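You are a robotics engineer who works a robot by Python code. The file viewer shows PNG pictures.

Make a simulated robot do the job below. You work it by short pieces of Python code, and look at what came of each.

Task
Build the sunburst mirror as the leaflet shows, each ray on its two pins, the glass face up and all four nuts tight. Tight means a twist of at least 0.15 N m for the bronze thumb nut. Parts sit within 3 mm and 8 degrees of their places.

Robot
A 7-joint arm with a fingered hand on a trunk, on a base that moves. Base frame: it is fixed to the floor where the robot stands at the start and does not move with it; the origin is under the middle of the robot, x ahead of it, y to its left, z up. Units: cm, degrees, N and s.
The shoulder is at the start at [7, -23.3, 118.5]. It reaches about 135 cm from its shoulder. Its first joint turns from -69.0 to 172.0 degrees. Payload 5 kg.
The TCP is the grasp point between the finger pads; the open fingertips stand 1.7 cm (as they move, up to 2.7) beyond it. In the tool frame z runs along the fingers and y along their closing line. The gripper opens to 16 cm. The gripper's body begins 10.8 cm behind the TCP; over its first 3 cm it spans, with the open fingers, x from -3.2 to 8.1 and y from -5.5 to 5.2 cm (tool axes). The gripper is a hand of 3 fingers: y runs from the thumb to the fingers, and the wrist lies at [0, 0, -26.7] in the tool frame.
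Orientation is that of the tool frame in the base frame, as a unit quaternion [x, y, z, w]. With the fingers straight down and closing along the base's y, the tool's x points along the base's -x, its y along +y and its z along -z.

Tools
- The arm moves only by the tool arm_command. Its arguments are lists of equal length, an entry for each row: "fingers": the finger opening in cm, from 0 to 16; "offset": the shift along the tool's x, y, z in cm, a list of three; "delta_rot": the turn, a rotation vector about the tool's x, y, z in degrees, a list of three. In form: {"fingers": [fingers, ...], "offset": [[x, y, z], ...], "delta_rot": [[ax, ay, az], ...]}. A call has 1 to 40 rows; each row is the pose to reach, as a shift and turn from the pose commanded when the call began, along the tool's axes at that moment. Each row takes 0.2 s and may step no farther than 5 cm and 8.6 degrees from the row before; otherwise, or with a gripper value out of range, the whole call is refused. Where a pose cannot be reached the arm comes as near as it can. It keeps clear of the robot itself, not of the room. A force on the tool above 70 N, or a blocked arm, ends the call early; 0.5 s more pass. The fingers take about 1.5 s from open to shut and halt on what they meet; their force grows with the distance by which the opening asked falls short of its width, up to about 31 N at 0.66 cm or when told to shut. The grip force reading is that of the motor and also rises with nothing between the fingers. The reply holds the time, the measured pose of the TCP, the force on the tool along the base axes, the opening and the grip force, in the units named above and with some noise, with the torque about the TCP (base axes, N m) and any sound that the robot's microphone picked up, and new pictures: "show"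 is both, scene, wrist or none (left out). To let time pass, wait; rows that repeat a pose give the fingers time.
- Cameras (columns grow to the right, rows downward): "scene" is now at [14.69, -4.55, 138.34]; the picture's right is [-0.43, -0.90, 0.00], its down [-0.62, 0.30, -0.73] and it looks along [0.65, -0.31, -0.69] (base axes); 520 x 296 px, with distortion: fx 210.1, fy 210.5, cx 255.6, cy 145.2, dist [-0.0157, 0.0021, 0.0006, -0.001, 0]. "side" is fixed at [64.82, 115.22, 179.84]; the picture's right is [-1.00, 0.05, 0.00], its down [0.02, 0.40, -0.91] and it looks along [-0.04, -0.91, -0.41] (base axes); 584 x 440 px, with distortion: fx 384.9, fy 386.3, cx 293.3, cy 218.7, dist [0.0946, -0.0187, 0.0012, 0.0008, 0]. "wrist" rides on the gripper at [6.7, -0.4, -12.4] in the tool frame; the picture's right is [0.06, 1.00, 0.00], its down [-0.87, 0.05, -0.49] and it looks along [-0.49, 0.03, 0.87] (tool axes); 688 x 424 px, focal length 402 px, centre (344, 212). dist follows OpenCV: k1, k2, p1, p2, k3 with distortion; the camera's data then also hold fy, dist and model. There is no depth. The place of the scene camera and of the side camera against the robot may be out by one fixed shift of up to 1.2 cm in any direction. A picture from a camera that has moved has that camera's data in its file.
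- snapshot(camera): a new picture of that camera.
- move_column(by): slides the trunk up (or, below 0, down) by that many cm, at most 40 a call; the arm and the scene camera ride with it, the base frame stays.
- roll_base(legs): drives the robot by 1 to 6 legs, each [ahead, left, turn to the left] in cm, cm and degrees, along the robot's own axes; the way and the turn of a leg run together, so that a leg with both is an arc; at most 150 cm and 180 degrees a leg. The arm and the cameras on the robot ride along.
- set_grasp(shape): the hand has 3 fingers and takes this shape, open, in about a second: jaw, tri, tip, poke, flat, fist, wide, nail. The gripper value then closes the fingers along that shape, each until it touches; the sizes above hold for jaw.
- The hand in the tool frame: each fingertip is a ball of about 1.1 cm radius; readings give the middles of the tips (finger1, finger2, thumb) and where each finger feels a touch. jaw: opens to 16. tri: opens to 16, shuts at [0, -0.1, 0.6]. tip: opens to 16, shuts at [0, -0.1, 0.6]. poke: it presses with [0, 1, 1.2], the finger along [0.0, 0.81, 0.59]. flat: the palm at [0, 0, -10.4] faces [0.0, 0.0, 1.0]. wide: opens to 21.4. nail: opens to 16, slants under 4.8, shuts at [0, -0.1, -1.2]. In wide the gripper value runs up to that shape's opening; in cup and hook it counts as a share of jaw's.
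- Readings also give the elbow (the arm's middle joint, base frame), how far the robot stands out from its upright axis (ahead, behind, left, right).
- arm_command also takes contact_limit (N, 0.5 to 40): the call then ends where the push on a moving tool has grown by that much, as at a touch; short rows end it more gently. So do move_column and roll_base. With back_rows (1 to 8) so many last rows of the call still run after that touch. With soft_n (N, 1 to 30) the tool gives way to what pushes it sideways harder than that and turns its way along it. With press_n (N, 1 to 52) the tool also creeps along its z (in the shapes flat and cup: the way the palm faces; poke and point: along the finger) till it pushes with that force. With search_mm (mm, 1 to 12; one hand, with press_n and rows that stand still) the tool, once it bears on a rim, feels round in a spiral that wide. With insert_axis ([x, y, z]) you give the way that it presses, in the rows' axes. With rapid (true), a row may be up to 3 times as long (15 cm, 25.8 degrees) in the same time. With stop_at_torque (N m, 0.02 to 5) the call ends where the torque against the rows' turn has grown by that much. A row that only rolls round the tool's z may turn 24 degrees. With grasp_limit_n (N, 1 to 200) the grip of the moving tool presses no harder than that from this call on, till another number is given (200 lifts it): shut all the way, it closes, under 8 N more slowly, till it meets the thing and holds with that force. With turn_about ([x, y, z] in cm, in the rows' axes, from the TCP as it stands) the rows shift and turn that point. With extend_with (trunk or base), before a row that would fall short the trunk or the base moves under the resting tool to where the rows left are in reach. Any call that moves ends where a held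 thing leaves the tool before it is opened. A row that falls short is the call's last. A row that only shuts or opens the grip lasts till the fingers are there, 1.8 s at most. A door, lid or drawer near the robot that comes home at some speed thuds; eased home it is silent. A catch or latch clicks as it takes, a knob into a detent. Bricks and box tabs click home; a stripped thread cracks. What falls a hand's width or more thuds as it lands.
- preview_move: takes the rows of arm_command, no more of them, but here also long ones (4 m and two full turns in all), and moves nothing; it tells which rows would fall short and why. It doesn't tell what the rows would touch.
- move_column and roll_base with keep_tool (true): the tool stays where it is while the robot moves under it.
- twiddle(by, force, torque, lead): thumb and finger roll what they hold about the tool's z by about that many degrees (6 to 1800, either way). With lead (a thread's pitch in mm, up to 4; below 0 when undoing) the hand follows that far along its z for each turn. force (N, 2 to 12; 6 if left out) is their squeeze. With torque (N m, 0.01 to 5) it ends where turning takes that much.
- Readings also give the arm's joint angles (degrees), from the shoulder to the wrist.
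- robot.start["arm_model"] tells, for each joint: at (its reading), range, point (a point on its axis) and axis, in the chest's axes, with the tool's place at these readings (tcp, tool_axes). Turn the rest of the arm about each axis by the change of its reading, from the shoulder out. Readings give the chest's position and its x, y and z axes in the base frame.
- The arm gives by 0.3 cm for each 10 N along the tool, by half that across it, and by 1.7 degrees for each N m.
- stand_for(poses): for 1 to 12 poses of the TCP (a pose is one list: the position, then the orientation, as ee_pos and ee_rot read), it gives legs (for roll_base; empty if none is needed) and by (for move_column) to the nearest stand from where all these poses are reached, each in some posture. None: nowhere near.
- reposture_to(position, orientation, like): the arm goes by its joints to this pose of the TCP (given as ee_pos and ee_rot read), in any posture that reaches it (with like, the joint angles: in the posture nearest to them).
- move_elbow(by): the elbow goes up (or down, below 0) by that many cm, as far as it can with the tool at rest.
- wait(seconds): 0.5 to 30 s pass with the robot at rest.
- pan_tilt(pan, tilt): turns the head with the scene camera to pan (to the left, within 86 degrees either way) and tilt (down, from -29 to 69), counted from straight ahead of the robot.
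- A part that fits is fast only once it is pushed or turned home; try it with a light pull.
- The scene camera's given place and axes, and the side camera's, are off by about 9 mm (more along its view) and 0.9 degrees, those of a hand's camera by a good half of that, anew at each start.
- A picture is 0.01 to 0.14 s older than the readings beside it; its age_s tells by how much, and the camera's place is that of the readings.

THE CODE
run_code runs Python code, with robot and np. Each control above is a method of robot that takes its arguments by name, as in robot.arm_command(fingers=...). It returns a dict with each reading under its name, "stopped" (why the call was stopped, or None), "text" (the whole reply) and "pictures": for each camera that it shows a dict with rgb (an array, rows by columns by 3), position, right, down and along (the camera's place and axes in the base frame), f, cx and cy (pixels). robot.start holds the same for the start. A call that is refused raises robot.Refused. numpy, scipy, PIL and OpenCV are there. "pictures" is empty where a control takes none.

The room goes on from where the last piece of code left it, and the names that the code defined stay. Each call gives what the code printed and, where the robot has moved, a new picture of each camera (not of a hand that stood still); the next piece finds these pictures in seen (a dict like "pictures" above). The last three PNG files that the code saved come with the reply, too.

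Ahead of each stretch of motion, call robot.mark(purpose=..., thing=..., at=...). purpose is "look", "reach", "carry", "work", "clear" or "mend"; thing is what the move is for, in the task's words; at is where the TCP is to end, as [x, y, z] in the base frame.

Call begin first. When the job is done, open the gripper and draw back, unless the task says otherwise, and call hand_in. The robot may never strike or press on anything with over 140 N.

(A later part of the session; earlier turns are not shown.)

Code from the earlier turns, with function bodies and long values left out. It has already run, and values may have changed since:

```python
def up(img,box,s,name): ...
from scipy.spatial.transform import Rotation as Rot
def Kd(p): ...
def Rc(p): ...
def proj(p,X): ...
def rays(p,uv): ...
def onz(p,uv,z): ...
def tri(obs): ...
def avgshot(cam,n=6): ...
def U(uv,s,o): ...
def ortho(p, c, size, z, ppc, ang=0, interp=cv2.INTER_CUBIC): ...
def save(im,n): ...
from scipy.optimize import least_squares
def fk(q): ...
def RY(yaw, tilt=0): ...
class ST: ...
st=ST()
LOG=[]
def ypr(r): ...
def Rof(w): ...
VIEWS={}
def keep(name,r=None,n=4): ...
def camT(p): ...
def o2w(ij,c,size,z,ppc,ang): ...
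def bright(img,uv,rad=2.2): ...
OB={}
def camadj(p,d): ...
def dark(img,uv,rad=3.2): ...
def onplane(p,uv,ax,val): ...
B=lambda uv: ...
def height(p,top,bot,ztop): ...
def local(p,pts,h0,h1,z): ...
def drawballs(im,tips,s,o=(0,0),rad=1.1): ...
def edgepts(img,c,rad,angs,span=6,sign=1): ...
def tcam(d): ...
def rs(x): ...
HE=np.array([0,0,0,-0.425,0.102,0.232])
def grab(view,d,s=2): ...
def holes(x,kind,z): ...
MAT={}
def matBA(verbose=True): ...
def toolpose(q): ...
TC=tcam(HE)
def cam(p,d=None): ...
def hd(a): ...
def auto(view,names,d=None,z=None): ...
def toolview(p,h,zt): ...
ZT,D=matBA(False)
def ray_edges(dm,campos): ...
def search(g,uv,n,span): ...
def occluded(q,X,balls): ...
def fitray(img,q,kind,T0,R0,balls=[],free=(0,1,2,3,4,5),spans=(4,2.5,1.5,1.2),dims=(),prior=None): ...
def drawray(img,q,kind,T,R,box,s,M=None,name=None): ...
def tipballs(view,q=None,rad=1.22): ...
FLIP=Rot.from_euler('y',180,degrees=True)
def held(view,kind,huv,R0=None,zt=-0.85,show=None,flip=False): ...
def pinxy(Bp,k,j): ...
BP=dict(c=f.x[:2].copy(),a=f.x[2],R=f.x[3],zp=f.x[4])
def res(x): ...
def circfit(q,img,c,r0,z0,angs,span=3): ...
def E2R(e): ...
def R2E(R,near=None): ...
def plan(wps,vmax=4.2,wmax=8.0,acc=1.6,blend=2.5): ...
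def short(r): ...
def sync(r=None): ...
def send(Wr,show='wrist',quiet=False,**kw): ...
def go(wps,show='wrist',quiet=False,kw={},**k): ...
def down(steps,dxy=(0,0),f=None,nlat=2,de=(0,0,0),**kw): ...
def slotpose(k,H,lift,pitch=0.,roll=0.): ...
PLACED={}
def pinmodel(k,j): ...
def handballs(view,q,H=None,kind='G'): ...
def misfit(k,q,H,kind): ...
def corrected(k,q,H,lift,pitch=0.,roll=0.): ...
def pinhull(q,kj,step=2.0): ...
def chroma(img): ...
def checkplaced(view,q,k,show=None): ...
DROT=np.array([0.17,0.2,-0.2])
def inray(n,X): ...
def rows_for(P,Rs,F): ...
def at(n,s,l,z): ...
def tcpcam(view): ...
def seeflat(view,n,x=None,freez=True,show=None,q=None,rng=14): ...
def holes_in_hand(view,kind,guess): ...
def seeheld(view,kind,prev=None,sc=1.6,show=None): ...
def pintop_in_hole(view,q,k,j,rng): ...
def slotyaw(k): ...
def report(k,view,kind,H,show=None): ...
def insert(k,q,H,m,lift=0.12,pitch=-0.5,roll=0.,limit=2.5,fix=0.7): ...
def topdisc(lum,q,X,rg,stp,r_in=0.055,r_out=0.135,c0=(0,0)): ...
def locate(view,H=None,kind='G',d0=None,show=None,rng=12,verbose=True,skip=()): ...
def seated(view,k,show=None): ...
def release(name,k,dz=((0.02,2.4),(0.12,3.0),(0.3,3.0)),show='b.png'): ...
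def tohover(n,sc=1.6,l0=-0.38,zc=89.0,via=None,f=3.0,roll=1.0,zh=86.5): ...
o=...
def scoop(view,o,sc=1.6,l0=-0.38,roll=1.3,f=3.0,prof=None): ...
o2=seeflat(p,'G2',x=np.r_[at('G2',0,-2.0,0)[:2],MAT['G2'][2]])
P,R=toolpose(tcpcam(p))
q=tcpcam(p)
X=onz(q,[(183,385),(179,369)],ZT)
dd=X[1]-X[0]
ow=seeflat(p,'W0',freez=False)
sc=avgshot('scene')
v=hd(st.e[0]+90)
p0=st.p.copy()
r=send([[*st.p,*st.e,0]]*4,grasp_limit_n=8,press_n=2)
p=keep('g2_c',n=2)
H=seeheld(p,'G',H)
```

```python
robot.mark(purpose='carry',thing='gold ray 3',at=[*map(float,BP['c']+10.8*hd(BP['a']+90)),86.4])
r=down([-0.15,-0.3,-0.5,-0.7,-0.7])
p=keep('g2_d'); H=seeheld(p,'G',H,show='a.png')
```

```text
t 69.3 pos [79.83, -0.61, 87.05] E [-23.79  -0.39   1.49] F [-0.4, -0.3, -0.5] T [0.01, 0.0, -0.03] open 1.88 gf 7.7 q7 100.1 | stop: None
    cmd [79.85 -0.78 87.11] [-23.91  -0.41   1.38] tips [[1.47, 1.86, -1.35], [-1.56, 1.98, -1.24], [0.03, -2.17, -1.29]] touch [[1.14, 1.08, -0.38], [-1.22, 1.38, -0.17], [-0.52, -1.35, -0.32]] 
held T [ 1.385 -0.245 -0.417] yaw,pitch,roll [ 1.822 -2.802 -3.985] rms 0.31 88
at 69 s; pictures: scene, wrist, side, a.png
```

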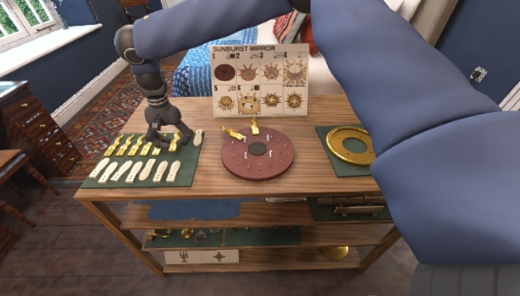

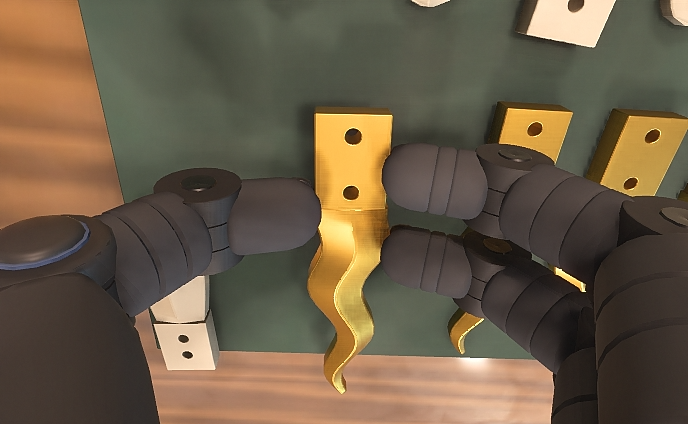

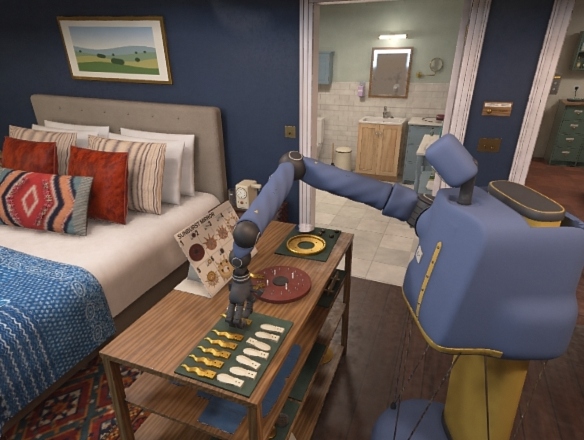

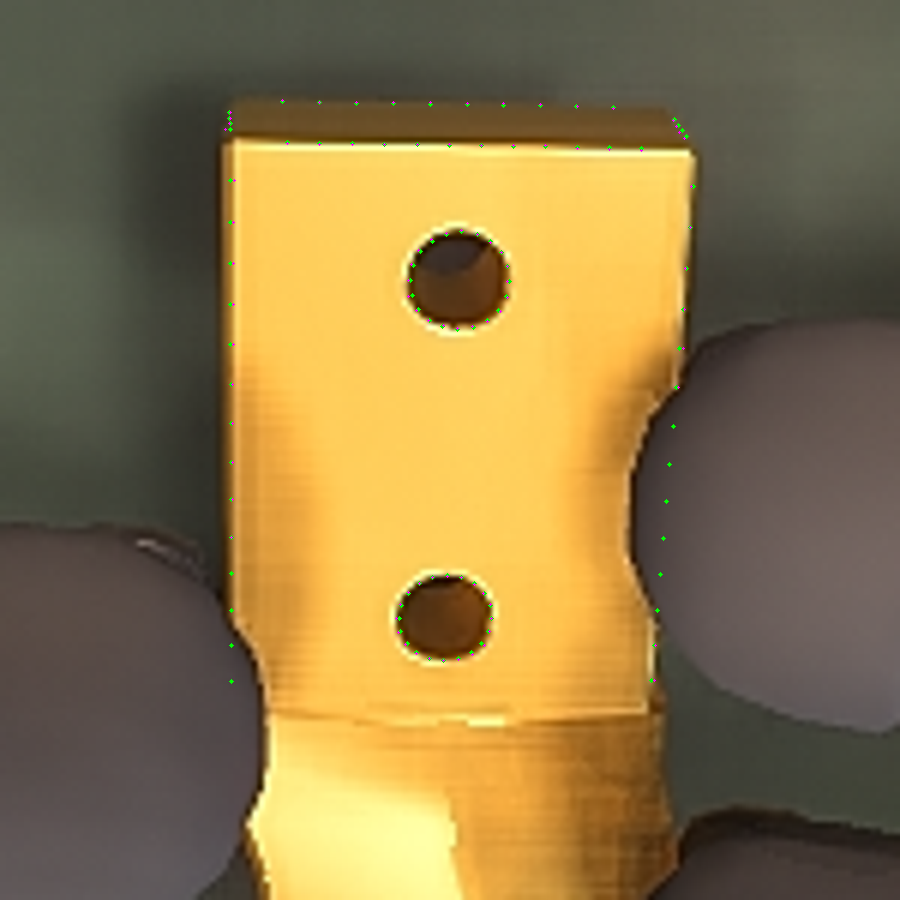

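```python
def studclear(W,H,kind):
    """least gap between the held ray / fingers and the studs along rows W"""
    pts=[H['T']+H['R'].apply([s,l,-0.96]) for s in np.arange(-1.7,11 if kind=='G' else 7.5,0.8) for l in(-1.4,0,1.4)]
    pts+=[[x,y,-0.1-0.12*max(0,abs(y)-3)] for x in(-2.7,-1.3,0,1.3,2.7) for y in np.arange(-6.5,6.6,1.0)]
    pts=np.array(pts,float); best=99
    Wd=np.concatenate([np.linspace(a,b,5) for a,b in zip(W[:-1],W[1:])])
    for w in Wd:
        X=w[:3]+E2R(w[3:6]).apply(pts)
        for k in(2,6,10,14):
            c=BP['c']+6.05*hd(BP['a']+22.5*k); dh=np.clip(np.linalg.norm(X[:,:2]-c,axis=1)-0.3,0,None); dv=np.clip(X[:,2]-88.6,0,None)
            best=min(best,np.hypot(dh,dv).min())
    return best
def carry(k,H,kind,zc=89.2,lift=1.45,pitch=-1.,roll=0.,pre=None,yaw=None,via=None):
    P,R=slotpose(k,H,lift,pitch,roll); e=R2E(R,slotyaw(k) if yaw is None else yaw)
    if pre is None: sync()
    for z in(zc,zc+0.5,zc+1.0,zc+1.5):
        dirv=(P[:2]-st.p[:2]); dirv/=np.linalg.norm(dirv)
        wps=(pre or [])+[(*st.p[:2]+0.8*dirv,z,*st.e,0)]+(via or [])+[(*(P[:2]-0.4*dirv),z,*e,0),(*P,*e,0)]
        W=plan(wps,acc=1.2 if pre is None else 0.7,blend=1.3); c=studclear(np.r_[[np.r_[st.p,st.e,0]],W],H,kind)
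        if c>0.75: break
    print('carry z',z,'stud gap',round(c,2),'rows',len(W))
    return send(W)
def finish(k,name,kind,H,lift=0.15,tries=3,**kw):
    p=keep(name+'_hover'); H,q,m,ee=report(k,p,kind,H,'a.png')
    if np.abs(m[:,:2]).max()>0.9 or m[:,2].min()<0.98 or len(p['pinobs'][0])<3: print('CHECK'); return H,q,m,False
    r=insert(k,q,H,m,lift=lift,**kw)
    p=keep(name+'_down'); H,q,m,ee=report(k,p,kind,H,'a.png')
    return H,q,m,bool(m[:,2].max()<0.5 and np.abs(m[:,:2]).max()<0.16)
k=4; r=carry(k,H,'G')
H,q,m,ok=finish(k,'g2','G',H); print(ok)
```

```text
carry z 89.2 stud gap 3.19 rows 16
t 73.0 pos [69.18, -18.1, 87.64] E [66.81  1.93  4.15] F [0.5, 0.8, 0.1] T [0.05, 0.01, -0.02] open 1.81 gf 8.1 q7 8.0 | stop: None
    cmd [ 69.28 -18.05  87.75] [67.34  1.92  3.93] tips [[1.49, 1.73, -1.23], [-1.51, 1.99, -1.18], [0.03, -2.17, -1.29]] touch [[1.13, 1.01, -0.27], [-1.32, 1.34, -0.29], [-0.5, -1.43, -0.19]] 
held T [ 1.42  -0.243 -0.405] yaw,pitch,roll [ 2.016 -4.893 -4.709] rms 0.43 80
locate d [-0.03  0.07 -0.07 -0.24 -0.16  0.  ] t3.0:0.2,-0.1 t3.1:0.6,0.1 t5.0:-0.1,-0.1 t6.0:0.0,0.1 t6.1:-0.1,-0.1 T2.0:-0.2,-0.0 T2.1:-0.2,-0.0
MISFIT rad/tang/lift [[-0.33, 0.27, 1.28], [-0.33, 0.25, 1.38]] ypr [-0.6 -3.  -0.4]
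t 74.8 pos [69.33, -17.79, 87.04] E [67.78  3.77  4.46] F [0.0, -1.3, -0.2] T [-0.01, 0.0, 0.03] open 1.8 gf 8.1 q7 7.0 | stop: stopped in row 7: the force on the tool changed by as much as was asked; the commanded pose now lies on the row's line, as far along as the tool got
    cmd [ 69.64 -17.82  87.04] [67.93  3.71  4.2 ] tips [[1.49, 1.73, -1.23], [-1.43, 2.1, -1.13], [0.03, -2.17, -1.29]] touch [[1.2, 1.02, -0.48], [-1.29, 1.44, -0.22], [-0.54, -1.38, -0.13]] 
held T [ 1.404 -0.252 -0.378] yaw,pitch,roll [ 2.36  -3.981 -0.586] rms 0.42 78
locate d [-0.04 -0.1  -0.04 -0.08 -0.13  0.01] t3.0:0.3,-0.1 t3.1:0.3,0.1 t5.0:-0.1,-0.1 t6.0:0.0,0.0 t6.1:-0.1,0.0 T2.0:-0.1,-0.0 T2.1:-0.3,0.0
MISFIT rad/tang/lift [[0.1, 0.08, 0.74], [0.1, 0.11, 0.75]] ypr [ 0.8 -0.4  3.9]
False
at 75 s; pictures: scene, wrist, side, a.png
```

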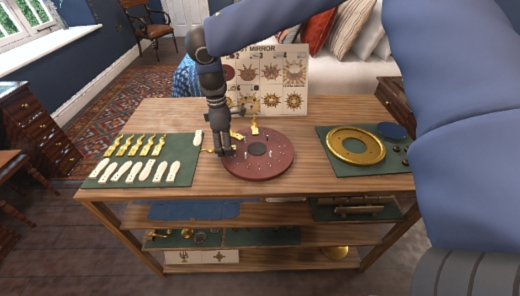

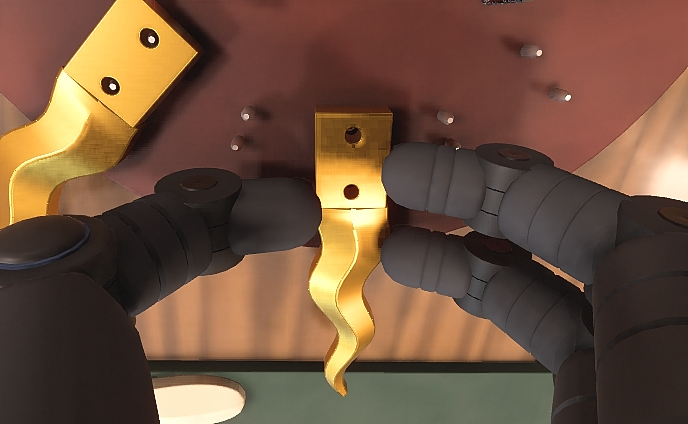

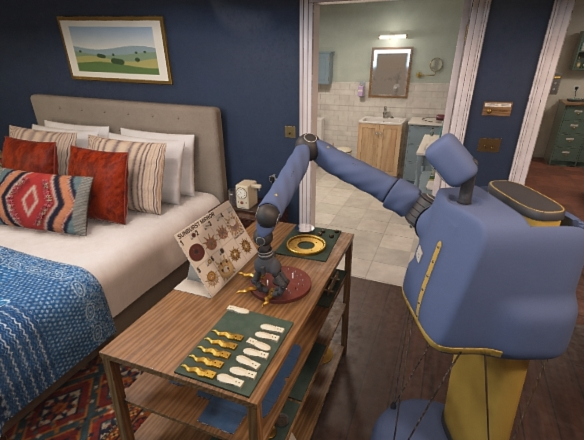

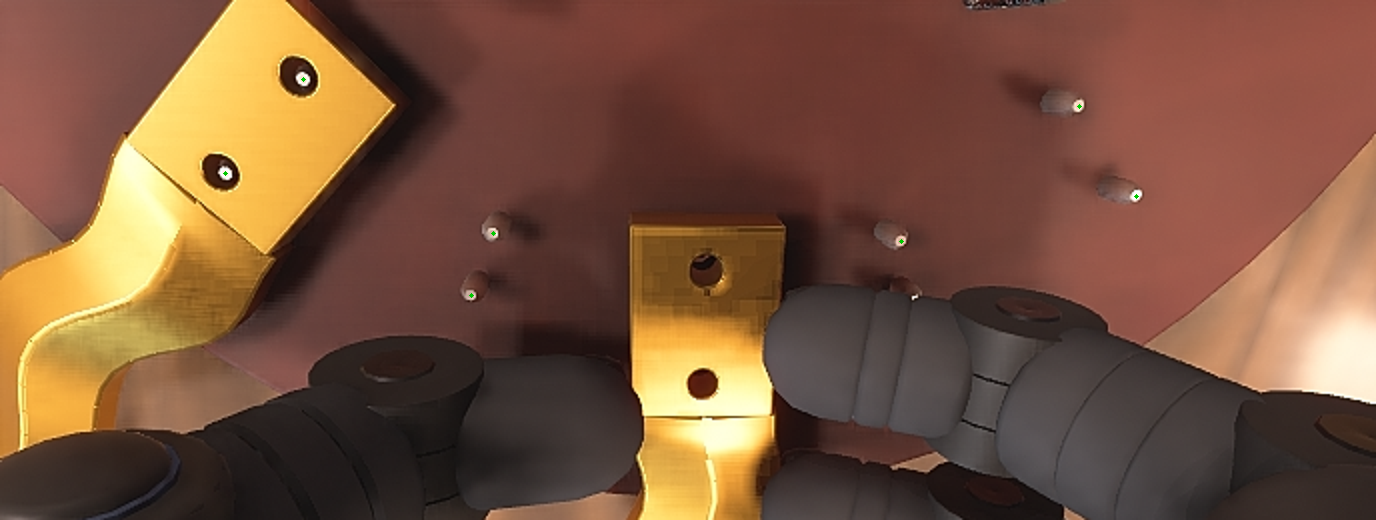

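```python
def held(view,kind,huv,R0=None,zt=-0.85,show=None,sd=2.0):
    X=onplane(TC,huv,2,zt); d=X[1]-X[0]; Rb=FLIP*Rot.from_euler('z',np.arctan2(d[1],-d[0])); pr=None
    if R0 is not None:
        e0=(FLIP.inv()*R0).as_euler('ZYX',degrees=True); Rb=Rb*Rot.from_euler('YX',e0[1:],degrees=True)
        if sd: pr=lambda T1,R1: ((FLIP.inv()*R1).as_euler('ZYX',degrees=True)[1:]-e0[1:])/sd*0.35
    o=fitray(view['rgb'],TC,kind,X.mean(0),Rb,tipballs(view),spans=(4,3,2,1.5,1.2),prior=pr)
    e=(FLIP.inv()*o['R']).as_euler('ZYX',degrees=True); o['ypr']=e
    print('held T',o['T'].round(2),'yaw,pitch,roll',e.round(1),'rms',round(o['rms'],2),len(o['M']))
    if show:
        c=proj(TC,o['T'])[0].round().astype(int); drawray(view['rgb'],TC,kind,o['T'],o['R'],(c[0]-75,max(0,c[1]-75),c[0]+75,max(0,c[1]-75)+150),6,o['M'],show)
    return o
def press_on(k,m,lift=0.15,limit=4.0,gain=1.0,extra=(0,0)):
    th=BP['a']+22.5*k; mm=m.mean(0); dxy=-gain*(mm[0]*hd(th)+mm[1]*hd(th+90))+extra[0]*hd(th)+extra[1]*hd(th+90); n=max(2,int(np.ceil((mm[2]-lift)/0.13)))
    return down([0.0]+[(mm[2]-lift)/n]*n,dxy=dxy,nlat=1,contact_limit=limit)
r=press_on(4,m*[1,0.7,1])
p=keep('g2_down2'); H,q,m,ee=report(4,p,'G',H,'a.png')
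if m[:,2].max()<0.5:
    robot.mark(purpose='clear',thing='gold ray 3',at=[*map(float,st.p+[0,0,2.5])])
    o=release('g2_rel',4)
    if abs(PLACED[4]['lift'])<0.15:
        robot.mark(purpose='reach',thing='gold ray 4',at=[*map(float,at('G3',1.6,-2.1,84.8))])
        sync(); r=tohover('G3'); p=keep('g3_a'); o=seeflat(p,'G3')
```

```text
t 76.4 pos [69.48, -17.97, 86.45] E [67.78  3.77  4.46] F [0.1, -0.4, 0.4] T [-0.02, 0.01, 0.0] open 1.8 gf 8.0 q7 7.0 | stop: None
    cmd [ 69.67 -17.94  86.44] [67.93  3.71  4.2 ] tips [[1.49, 1.73, -1.23], [-1.43, 2.1, -1.13], [0.03, -2.17, -1.29]] touch [[1.33, 1.05, -0.44], [-1.2, 1.38, -0.14], [-0.46, -1.48, -0.17]] 
held T [ 1.42 -0.24 -0.4 ] yaw,pitch,roll [ 1.9 -3.8 -1.8] rms 0.38 82
locate d [-0.07 -0.15 -0.07 -0.22  0.01 -0.04] t3.0:0.7,0.0 t3.1:0.4,-0.0 p5.0:-0.3,-0.7 t6.0:0.0,-0.0 t6.1:-0.2,0.2 T2.0:-0.3,-0.0 T2.1:-0.2,0.1
MISFIT rad/tang/lift [[0.05, 0.05, 0.12], [0.05, 0.06, 0.13]] ypr [ 0.4 -0.1  2.6]
t 77.6 pos [69.47, -17.8, 86.7] E [67.78  3.77  4.46] F [-0.6, -0.2, 1.4] T [0.02, 0.01, 0.0] open 2.84 gf 0.0 q7 6.9 | stop: None
    cmd [ 69.67 -17.94  86.74] [67.93  3.71  4.2 ] tips [[1.52, 2.52, -1.18], [-1.45, 2.64, -1.05], [0.01, -2.76, -1.3]] touch None 
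locate d [-0.1  -0.11 -0.07 -0.17 -0.2  -0.04] t3.0:0.3,-0.3 t3.1:0.4,-0.1 t5.0:0.4,0.2 t6.0:-0.1,-0.0 t6.1:-0.2,0.0 T2.0:-0.2,0.0 T2.1:-0.3,0.2
slot 4 radial 0.02 tang 0.03 lift 0.09 ypr [ 0.5 -0.7 -0.4] rms 0.32 92
t 81.3 pos [82.52, 4.57, 86.65] E [-24.96  -0.05   0.83] F [-0.4, -0.4, -0.2] T [-0.07, 0.01, -0.02] open 2.89 gf 0.1 q7 99.7 | stop: None
    cmd [82.35  4.75 86.5 ] [-25.04   0.     1.  ] tips [[1.52, 2.52, -1.18], [-1.45, 2.64, -1.05], [0.01, -2.76, -1.3]] touch None 
G3 at [ 80.92   5.66 -23.96] z 85.71 moved [-0.15 -0.11  1.08] rms 0.22 98
at 81 s; pictures: scene, wrist, side, a.png, b.png
```

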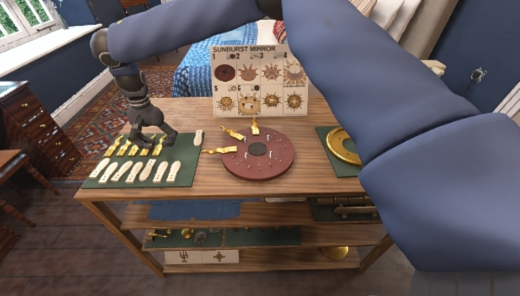

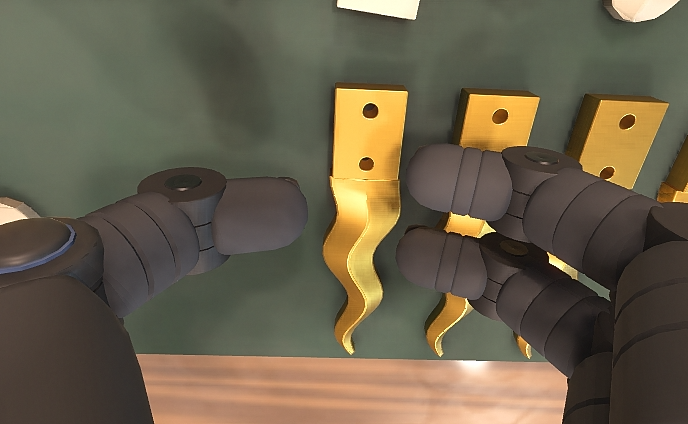

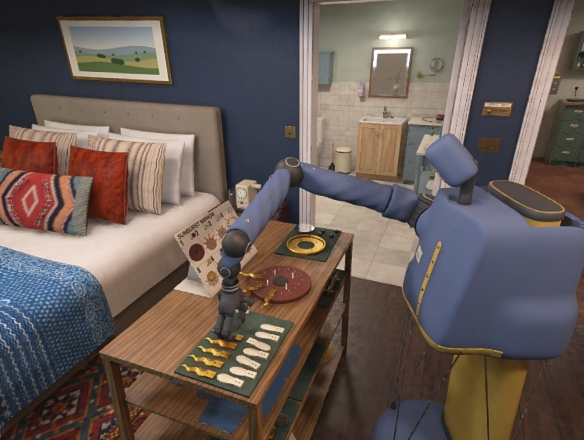

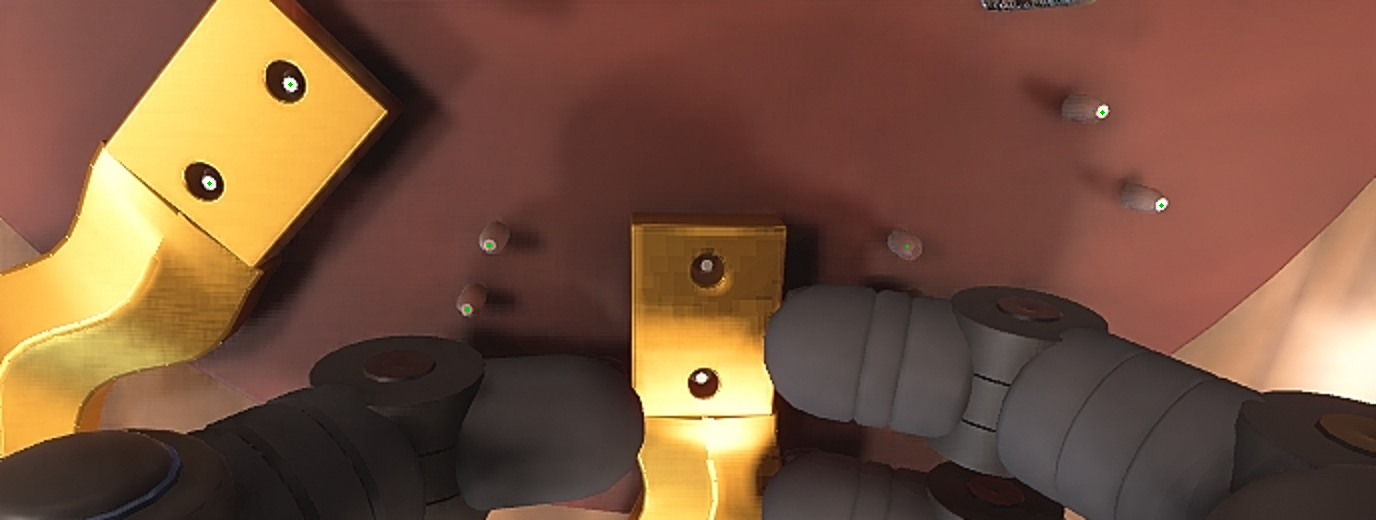

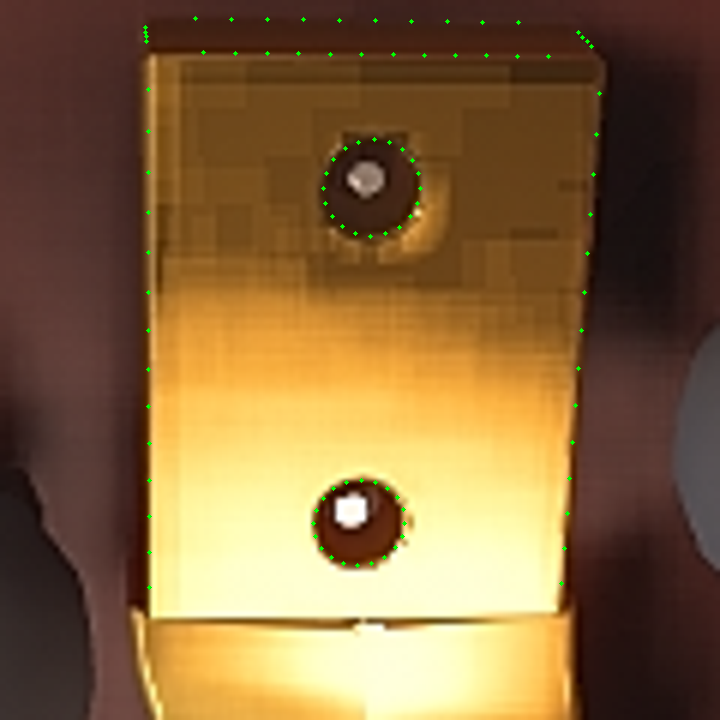

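```python
def refine(verbose=True):
    global HE,TC,DROT
    vs=[v for v in VIEWS.values() if 'pinobs' in v and len(v['pinobs'])==4 and sum(t[0] in 'tT' for t in v['pinobs'][2])>=4]
    data=[]
    for v in vs:
        X,UV,tags,sg=v['pinobs']; idx=[i for i,t in enumerate(tags) if t[0] in 'tT']; data.append((v,[tags[i][1:] for i in idx],UV[idx]))
    data.append((VIEWS['base0'],list(OB.keys()),np.array(list(OB.values()))))
    HE0=np.array([0,0,0,-0.425,0.102,0.232]); tip0=proj(tcam(HE0),[[0,0,-0.5],[0,9,0.6],[0,-9,0.6]])
    def res(x):
        he=x[:6]; tc=tcam(he); Bp=dict(c=x[6:8],a=x[8],R=x[9],zp=x[10]); e=[]
        for i,(v,kj,UV) in enumerate(data):
            R=Rot.from_quat(v['ee_rot']); d=x[13+6*i:19+6*i]; Rm=Rot.from_rotvec(np.radians(d[:3])); R2=Rm*R
            q=dict(f=401.5,cx=344.,cy=212.,position=v['ee_pos']+d[3:]+R2.apply(tc['position'])); q['right'],q['down'],q['along']=R2.apply(Rc(tc))
            X=np.array([pinxy(Bp,*a) for a in kj]); X[:,2]+=(X[:,:2]-Bp['c'])@np.radians(x[11:13])
            e+=list(((proj(q,X)-UV)/0.2).ravel())+list(d[:3]/0.1)+list(d[3:]/0.06)
        e+=list(((proj(tc,[[0,0,-0.5],[0,9,0.6],[0,-9,0.6]])-tip0)/[[1.5],[3],[3]]).ravel())+list(he[:3]/0.5)+list(x[11:13]/0.1)
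        return np.array(e)
    x0=np.r_[HE,BP['c'],BP['a'],BP['R'],BP['zp'],0,0,np.zeros(6*len(data))]
    f=least_squares(res,x0,loss='soft_l1',f_scale=2,max_nfev=25); x=f.x
    print('HE',x[:6],'base',x[6:13],'n',len(data),'pos sd',x[13:].reshape(-1,6).std(0))
    return x
for v in('g0_l','g0_m','g0_n','g0_o'):
    PL=PLACED; PLACED={}; Hh=dict(T=np.array([1.87,-0.47,-0.63]),R=FLIP); locate(VIEWS[v],Hh,verbose=False); PLACED=PL
xr=refine(); print(tcam(xr[:6])['position'],TC['position'])
```

```text
HE [-0.312  0.177 -0.155 -0.341  0.152  0.139] base [ 65.774 -27.965 -21.16    9.237  86.82   -0.139  -0.032] n 12 pos sd [0.093 0.061 0.054 0.063 0.078 0.022]
[  6.379  -0.738 -12.453] [  6.371  -0.821 -12.348]
at 81 s; pictures: none, as the robot has not moved
```

```python
def applyref(x):
    global HE,TC,DROT,ZT
    old=dict(BP); HE=x[:6].copy(); TC=tcam(HE); dz=x[10]-BP['zp']; DROT=np.zeros(3)
    BP.update(c=x[6:8].copy(),a=x[8],R=x[9],zp=x[10],z0=BP['z0']+dz,zr=BP['zr']+dz); Rz=Rot.from_euler('z',BP['a']-old['a'],degrees=True)
    for k,pl in PLACED.items(): pl['T']=np.r_[BP['c'],dz]+Rz.apply(pl['T']-np.r_[old['c'],0]); pl['R']=Rz*pl['R']
applyref(xr); ZT=85.72
def grab_ray(name,view,o,kind='G',sc=1.65,l0=-0.38,roll=1.3,f=3.0,slide=2.15,back=0.3,zin=-0.38,zend=-0.7,force=8):
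    P,R=toolpose(tcpcam(view)); x=o['x']; zt=o['T'][2]; de=np.array([x[2],0,roll])-R2E(R,st.e[0])
    dzc=np.clip(st.p[2]-P[2],-0.1,0.1)-(st.p[2]-P[2])      # don't carry over the arm's momentary height error
    n=int(np.ceil(slide/0.48))
    prof=[(0,0.4),(0,0.0),(0.03,zin+0.06)]+[(slide*(i+1)/n,zin) for i in range(n)]+[(slide-back*0.8,zin-0.05),(slide-back,(zin+zend)/2-0.05),(slide-back,zend)]
    W=[[*(st.p+at(x,sc,l0-a,zt+dz+dzc)-P),*(st.e+de*min(1,(i+1)/2)),f] for i,(a,dz) in enumerate(prof)]
    r=send(W,contact_limit=15,show=None)
    if r['stopped']: sync(); return None
    r=send([[*st.p,*st.e,f]]+[[*st.p,*st.e,0]]*2,grasp_limit_n=force,press_n=2.5)
    p=keep(name+'_shut',n=2); H=seeheld(p,kind,sc=sc)
    ok=H['T'][2]<-0.62 and r.get('touch') and sum(t is not None for t in r['touch'])>=2 and r['grasp_force']>4
    print('grasp ok' if ok else 'GRASP CHECK'); return H if ok else None
def hanging(H,pitch=-3.,roll=-2.5,z=-0.45):
    e=(FLIP.inv()*H['R']).as_euler('ZYX',degrees=True); return dict(T=np.r_[H['T'][:2],z],R=FLIP*Rot.from_euler('ZYX',[e[0],pitch,roll],degrees=True))
def liftcarry(k,H,kind,**kw):
    sync(); return carry(k,H,kind,pre=[(*st.p[:2],st.p[2]+1.2,*st.e,0)],**kw)
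p=VIEWS['g3_a']; o=seeflat(p,'G3')
H=grab_ray('g3',p,o)
if H:
    k=6; robot.mark(purpose='carry',thing='gold ray 4',at=[*map(float,BP['c']+10.7*hd(slotyaw(k))),86.4])
    H=hanging(H); r=liftcarry(k,H,'G')
    if not r['stopped']: H,q,m,ok=finish(k,'g3','G',H,limit=4); print(ok)
```

```text
G3 at [ 80.92   5.71 -23.97] z 85.8 moved [-0.15 -0.06  1.07] rms 0.22 98
t 84.0 pos [81.46, 2.9, 85.2] E [-24.13  -0.11   1.66] F [-1.5, 2.3, 4.9] T [0.04, -0.1, 0.08] open 3.01 gf 0.0 q7 100.0 | stop: None
    cmd [81.35  3.18 85.  ] [-24.06   0.05   1.47] tips [[1.52, 2.52, -1.18], [-1.52, 2.42, -1.27], [0.01, -2.76, -1.3]] touch [None, [-1.49, 1.85, -0.31], None] 
t 85.5 pos [81.37, 3.0, 85.45] E [-24.13  -0.14   1.55] F [-0.5, 0.4, 3.6] T [-0.02, -0.07, 0.03] open 1.64 gf 0.0 q7 100.0 | stop: None
    cmd [81.35  3.18 85.45] [-24.06   0.05   1.47] tips [[1.49, 1.86, -1.2], [-1.5, 1.54, -1.29], [0.01, -2.39, -1.29]] touch [None, [-2.09, 0.65, -0.29], [-0.61, -1.55, -0.15]] 
held T [ 1.37 -0.45 -0.34] yaw,pitch,roll [ 3.   1.  -2.1] rms 0.24 95
GRASP CHECK
at 85 s; pictures: scene, wrist, side
```

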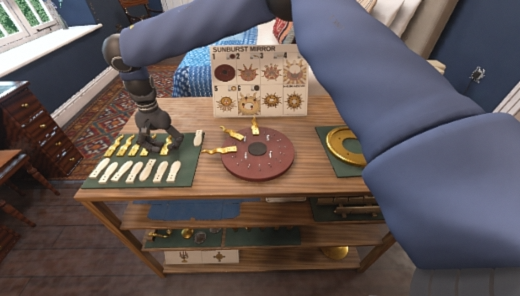

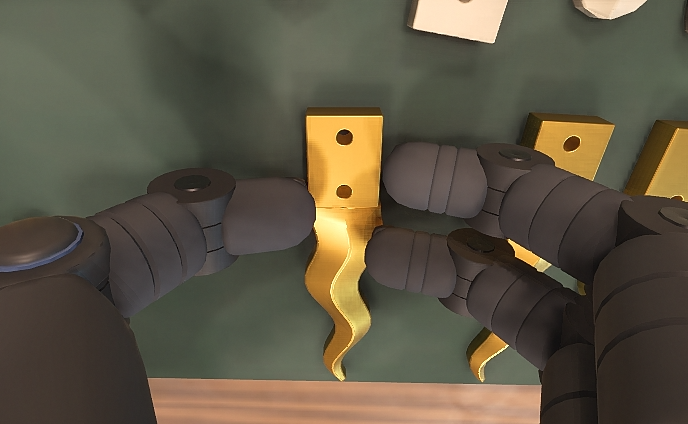

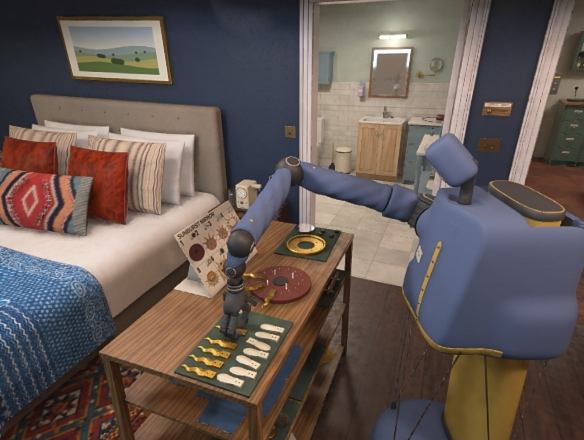

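```python
robot.mark(purpose='mend',thing='gold ray 4',at=[81.3,2.8,84.85])
sync(); v=hd(st.e[0]+90); p0=st.p.copy()
r=send([[*(p0+np.r_[a*v,dz]),*st.e,3.5] for a,dz in((0,0.05),(-0.1,0.08),(-0.18,0.05),(-0.18,-0.15),(-0.18,-0.35))],show=None)
def shut(name,kind,sc,f,force=8):
    r=send([[*st.p,*st.e,f]]*2+[[*st.p,*st.e,0]]*2,grasp_limit_n=force,press_n=2.5)
    p=keep(name+'_shut',n=2); H=seeheld(p,kind,sc=sc)
    ok=H['T'][2]<-0.62 and r.get('touch') and sum(t is not None for t in r['touch'])>=2 and r['grasp_force']>4
    print('grasp ok' if ok else 'GRASP CHECK'); return H if ok else None
H=None
if r['ft_force'][2]<2.5:
    H=shut('g3','G',1.5,3.5)
if H:
    k=6; robot.mark(purpose='carry',thing='gold ray 4',at=[*map(float,BP['c']+10.7*hd(slotyaw(k))),86.4])
    H=hanging(H); r=liftcarry(k,H,'G')
    if not r['stopped']: H,q,m,ok=finish(k,'g3','G',H,limit=4); print(ok)
```

```text
t 87.9 pos [81.32, 2.86, 84.9] E [-24.13  -0.02   1.53] F [-0.2, -0.4, 0.4] T [-0.05, -0.01, -0.01] open 3.58 gf 0.0 q7 100.0 | stop: None
    cmd [81.3   2.84 85.1 ] [-24.13  -0.14   1.55] tips [[1.54, 2.77, -1.14], [-1.44, 2.8, -1.23], [0.02, -2.97, -1.3]] touch None 
t 90.2 pos [81.35, 2.88, 84.65] E [-24.13  -0.02   1.53] F [-0.9, 0.4, 4.5] T [-0.03, 0.02, -0.02] open 1.93 gf 7.8 q7 100.0 | stop: None
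    cmd [81.3   2.84 84.65] [-24.13  -0.14   1.55] tips [[1.6, 1.73, -1.17], [-1.48, 1.93, -1.19], [-0.02, -2.44, -1.26]] touch [[1.57, 0.84, -1.08], [-1.39, 1.19, -0.85], [-0.13, -1.62, -0.95]] 
held T [ 1.28 -0.34 -1.01] yaw,pitch,roll [ 1.8  0.1 -2.6] rms 0.25 85
grasp ok
carry z 89.2 stud gap 1.19 rows 25
t 95.5 pos [61.22, -18.42, 87.82] E [112.22   1.98   2.53] F [0.5, 0.9, -0.3] T [-0.02, 0.02, 0.02] open 1.68 gf 8.2 q7 -27.4 | stop: None
    cmd [ 61.24 -18.5   87.82] [112.17   2.07   2.44] tips [[1.53, 1.76, -1.12], [-1.53, 1.84, -1.13], [0.02, -2.31, -1.34]] touch [[1.12, 0.98, -0.14], [-1.54, 1.27, -0.19], [-0.58, -1.55, -0.33]] 
held T [ 1.3  -0.27 -0.47] yaw,pitch,roll [ 1.8 -5.7 -8.7] rms 0.21 83
locate d [ 0.03 -0.   -0.05 -0.    0.06  0.11] t5.0:-0.1,-0.2 t5.1:0.9,0.8 t7.0:-0.1,0.1 t8.0:0.1,-0.2 t8.1:-0.0,-0.0 T4.0:-0.1,-0.0 T4.1:0.0,-0.0
MISFIT rad/tang/lift [[0.17, -0.07, 1.52], [0.16, -0.08, 1.65]] ypr [-0.1 -3.8 -6.1]
t 97.3 pos [61.33, -18.82, 87.18] E [112.41   4.66   6.55] F [-0.5, -1.0, 1.6] T [-0.03, -0.01, 0.0] open 1.71 gf 8.2 q7 -27.5 | stop: stopped in row 6: the force on the tool changed by as much as was asked; the commanded pose now lies on the row's line, as far along as the tool got
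    cmd [ 61.25 -18.66  87.18] [112.71   4.49   6.69] tips [[1.44, 1.74, -1.25], [-1.51, 1.79, -1.19], [0.0, -2.43, -1.35]] touch [[1.18, 1.03, -0.3], [-1.54, 1.34, -0.19], [-0.65, -1.6, -0.28]] 
held T [ 1.28 -0.28 -0.47] yaw,pitch,roll [ 1.7 -3.7 -7.9] rms 0.32 87
locate d [ 0.09 -0.05 -0.02 -0.09  0.09  0.07] t5.0:-0.0,-0.2 t5.1:1.9,1.7 t7.0:0.3,-0.1 t8.0:-0.1,-0.0 t8.1:-0.0,0.1 T4.0:-0.1,-0.0 T4.1:-0.0,-0.1
MISFIT rad/tang/lift [[-0.2, 0.08, 0.95], [-0.2, 0.07, 0.92]] ypr [-0.2  0.8 -1.3]
False
at 97 s; pictures: scene, wrist, side, a.png
```

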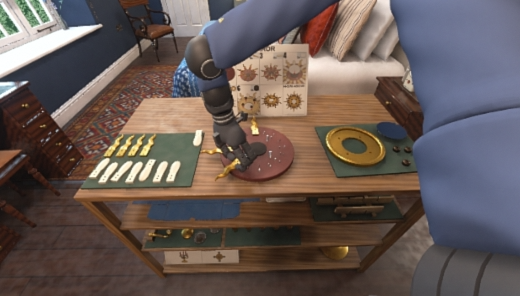

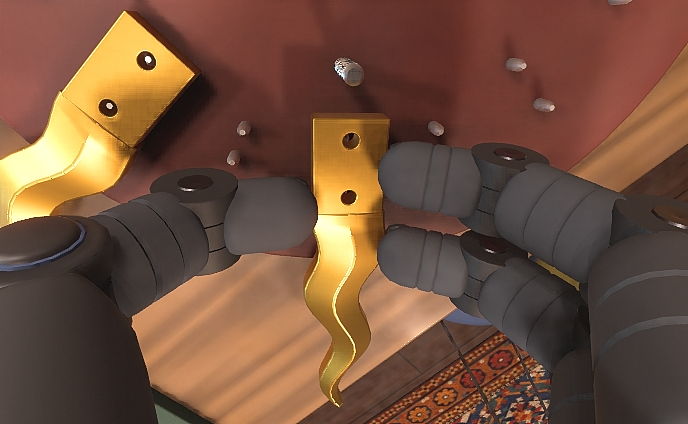

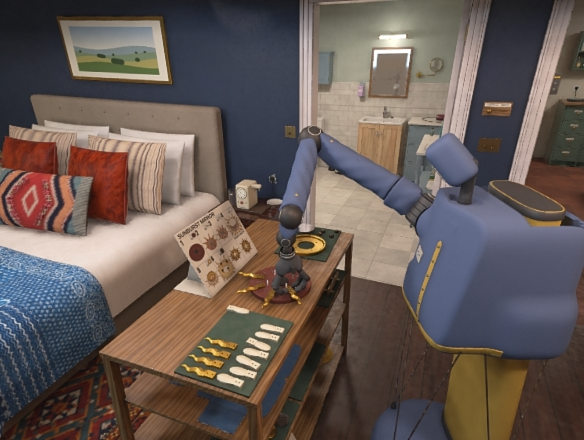

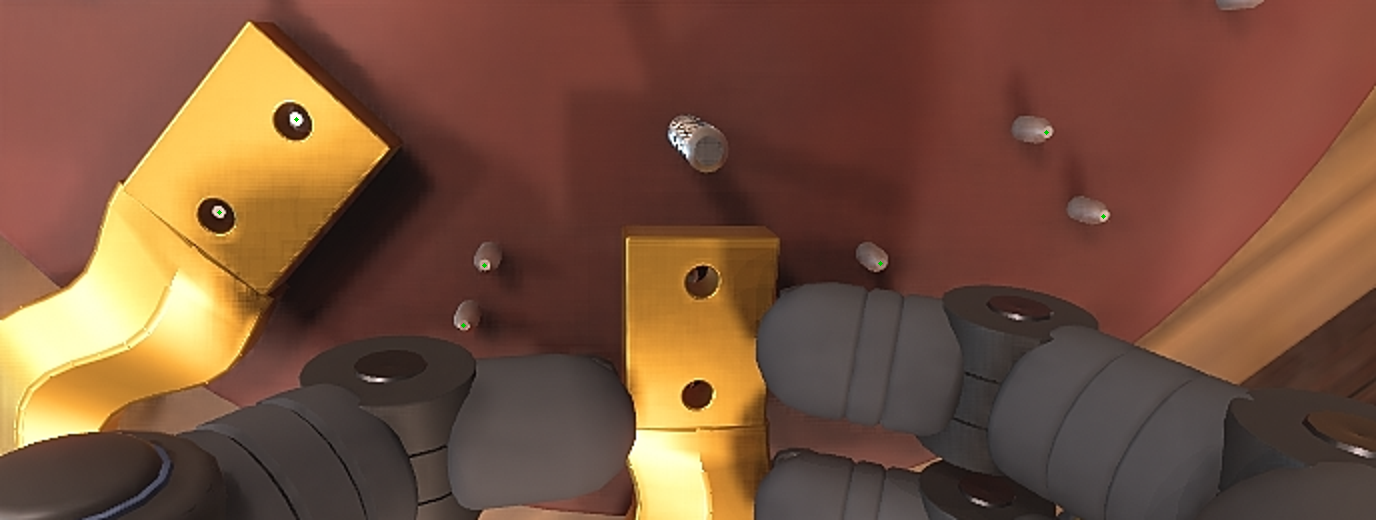

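```python
def press_on(k,m,lift=0.15,limit=4.0,gain=1.0,extra=(0,0)):
    th=BP['a']+22.5*k; mm=m.mean(0); dxy=-gain*(mm[0]*hd(th)+mm[1]*hd(th+90))+extra[0]*hd(th)+extra[1]*hd(th+90)
    up_=0.1 if (mm[2]>0.84 and np.hypot(mm[0],mm[1])>0.14) else 0.0
    n=max(2,int(np.ceil((mm[2]+up_-lift)/0.13)))
    return down([-up_]+([0.0] if up_ else [])+[(mm[2]+up_-lift)/n]*n,dxy=dxy,nlat=1,contact_limit=limit)
def settle(k,name,kind,H,m,lift=0.15,good=0.5,n=3):
    for i in range(n):
        if m[:,2].max()<good and np.abs(m[:,:2]).max()<0.18: return H,m,True
        if np.abs(m[:,:2]).max()>0.6: break
        r=press_on(k,m,lift); p=keep(name+'_down%d'%(i+2)); H,q,m,ee=report(k,p,kind,H,'a.png')
    return H,m,bool(m[:,2].max()<good and np.abs(m[:,:2]).max()<0.18)
H,m,ok=settle(6,'g3','G',H,m,n=1)
if ok:
    robot.mark(purpose='clear',thing='gold ray 4',at=[*map(float,st.p+[0,0,2.5])])
    o=release('g3_rel',6)
    if abs(PLACED[6]['lift'])<0.15:
        robot.mark(purpose='reach',thing='gold ray 5',at=[*map(float,at('G4',1.6,-2.3,84.8))])
        sync(); r=tohover('G4',l0=-0.63,f=3.5,zc=89.8); p=keep('g4_a'); o=seeflat(p,'G4')
```

```text
t 99.2 pos [61.27, -18.46, 86.84] E [112.41   4.66   6.55] F [0.3, -1.9, 0.4] T [-0.01, 0.0, -0.04] open 1.66 gf 8.3 q7 -27.2 | stop: stopped in row 7: the force on the tool changed by as much as was asked; the commanded pose now lies on the row's line, as far along as the tool got
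    cmd [ 61.24 -18.45  86.84] [112.71   4.49   6.69] tips [[1.48, 1.6, -1.15], [-1.51, 1.79, -1.19], [0.0, -2.43, -1.35]] touch [[1.05, 0.91, -0.21], [-1.41, 1.16, -0.18], [-0.6, -1.55, -0.31]] 
held T [ 1.33 -0.28 -0.45] yaw,pitch,roll [ 1.6 -6.7 -8.1] rms 0.3 79
locate d [ 0.08 -0.15 -0.01 -0.09 -0.01  0.13] t5.0:0.5,0.4 t5.1:2.4,1.7 t7.0:-0.4,0.2 t8.0:-0.0,-0.2 t8.1:-0.0,-0.1 T4.0:-0.2,-0.2 T4.1:-0.1,-0.3
MISFIT rad/tang/lift [[0.05, 0.01, 0.6], [0.05, -0.01, 0.68]] ypr [-0.6 -2.1 -1.6]
at 99 s; pictures: scene, wrist, side, a.png
```

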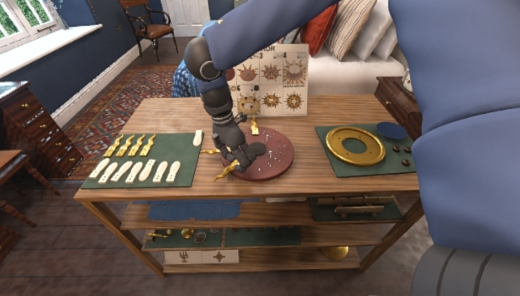

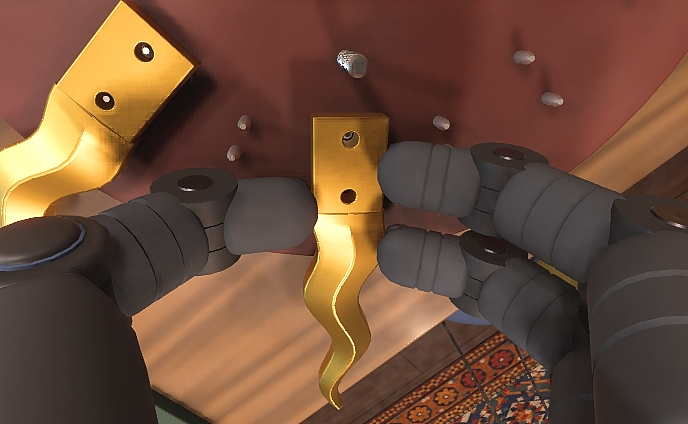

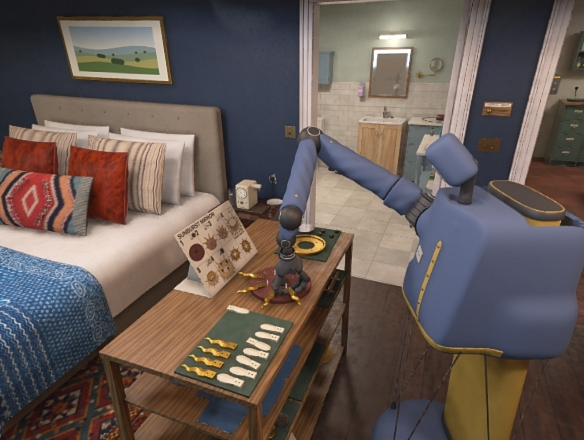

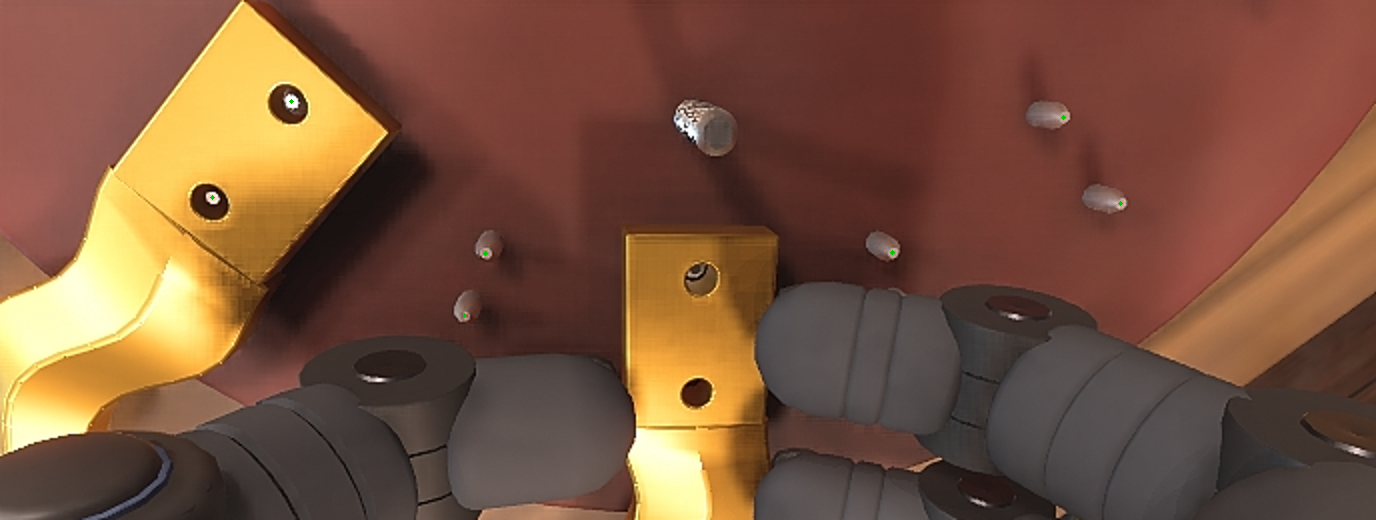

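```python
def settle(k,name,kind,H,m,lift=0.15,good=0.5,n=3):
    th=BP['a']+22.5*k
    for i in range(n):
        if m[:,2].max()<good and np.abs(m[:,:2]).max()<0.18: return H,m,True
        if np.abs(m[:,:2]).max()>0.6: break
        F=np.array(st.last['ft_force'][:2]); ex=(0,0)
        if np.linalg.norm(F)>1.3 and m[:,2].mean()<0.84: ex=(0.025*F@hd(th),0.025*F@hd(th+90))
        r=press_on(k,m,lift,extra=ex,limit=5 if m[:,2].mean()<0.84 else 4); p=keep(name+'_down%d'%len(LOG)); H,q,m,ee=report(k,p,kind,H,'a.png')
    return H,m,bool(m[:,2].max()<good and np.abs(m[:,:2]).max()<0.18)
H,m,ok=settle(6,'g3','G',H,m,n=1)
if ok:
    robot.mark(purpose='clear',thing='gold ray 4',at=[*map(float,st.p+[0,0,2.5])])
    o=release('g3_rel',6)
    if abs(PLACED[6]['lift'])<0.15:
        robot.mark(purpose='reach',thing='gold ray 5',at=[*map(float,at('G4',1.6,-2.3,84.8))])
        sync(); r=tohover('G4',l0=-0.63,f=3.5,zc=89.8); p=keep('g4_a'); o=seeflat(p,'G4')
```

```text
t 100.3 pos [61.24, -18.44, 86.41] E [112.41   4.66   6.55] F [-0.6, 0.3, 1.8] T [0.02, 0.0, 0.0] open 1.68 gf 8.1 q7 -27.3 | stop: None
    cmd [ 61.27 -18.54  86.35] [112.71   4.49   6.69] tips [[1.48, 1.6, -1.15], [-1.51, 1.79, -1.19], [0.0, -2.43, -1.35]] touch [[1.12, 0.95, -0.3], [-1.35, 1.19, -0.3], [-0.76, -1.66, -0.33]] 
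held T [ 1.28 -0.28 -0.39] yaw,pitch,roll [ 1.9 -5.8 -6.7] rms 0.33 78
locate d [ 0.07 -0.14 -0.03 -0.03 -0.09  0.1 ] t5.0:-0.1,-0.1 t5.1:0.5,0.1 t7.0:2.7,0.7 t8.0:-0.2,-0.2 t8.1:-0.1,0.0 T4.0:-0.2,0.0 T4.1:-0.0,-0.1
MISFIT rad/tang/lift [[0.01, 0.04, 0.08], [0.01, 0.03, 0.13]] ypr [-0.3 -1.3 -0.2]
t 101.9 pos [61.22, -18.67, 86.77] E [112.5    4.66   6.55] F [-0.5, 0.5, -0.8] T [0.0, 0.03, 0.01] open 2.77 gf 0.1 q7 -27.3 | stop: None
    cmd [ 61.27 -18.54  86.65] [112.71   4.49   6.69] tips [[1.54, 2.5, -1.17], [-1.49, 2.41, -1.11], [-0.02, -2.75, -1.33]] touch None 
locate d [ 0.08 -0.09 -0.09 -0.02  0.13  0.  ] t5.0:-0.0,-0.0 t5.1:0.6,0.1 t7.0:0.0,0.0 t8.0:-0.1,-0.1 t8.1:0.0,0.3 T4.0:-0.2,-0.0 T4.1:-0.0,-0.1
slot 6 radial -0.00 tang 0.02 lift 0.08 ypr [-0.8  0.6  0.2] rms 0.29 92
t 106.8 pos [83.87, 9.08, 86.42] E [-23.65   0.12   1.14] F [0.6, 0.3, -0.1] T [-0.03, 0.02, 0.02] open 3.42 gf 0.0 q7 97.8 | stop: None
    cmd [84.08  8.57 86.5 ] [-24.02   0.     1.  ] tips [[1.58, 2.81, -1.18], [-1.48, 2.78, -1.14], [0.03, -2.95, -1.34]] touch None 
G4 at [ 82.74   9.85 -24.19] z 85.72 moved [-0.14  0.05 -0.18] rms 0.25 98
at 107 s; pictures: scene, wrist, side, a.png, b.png
```

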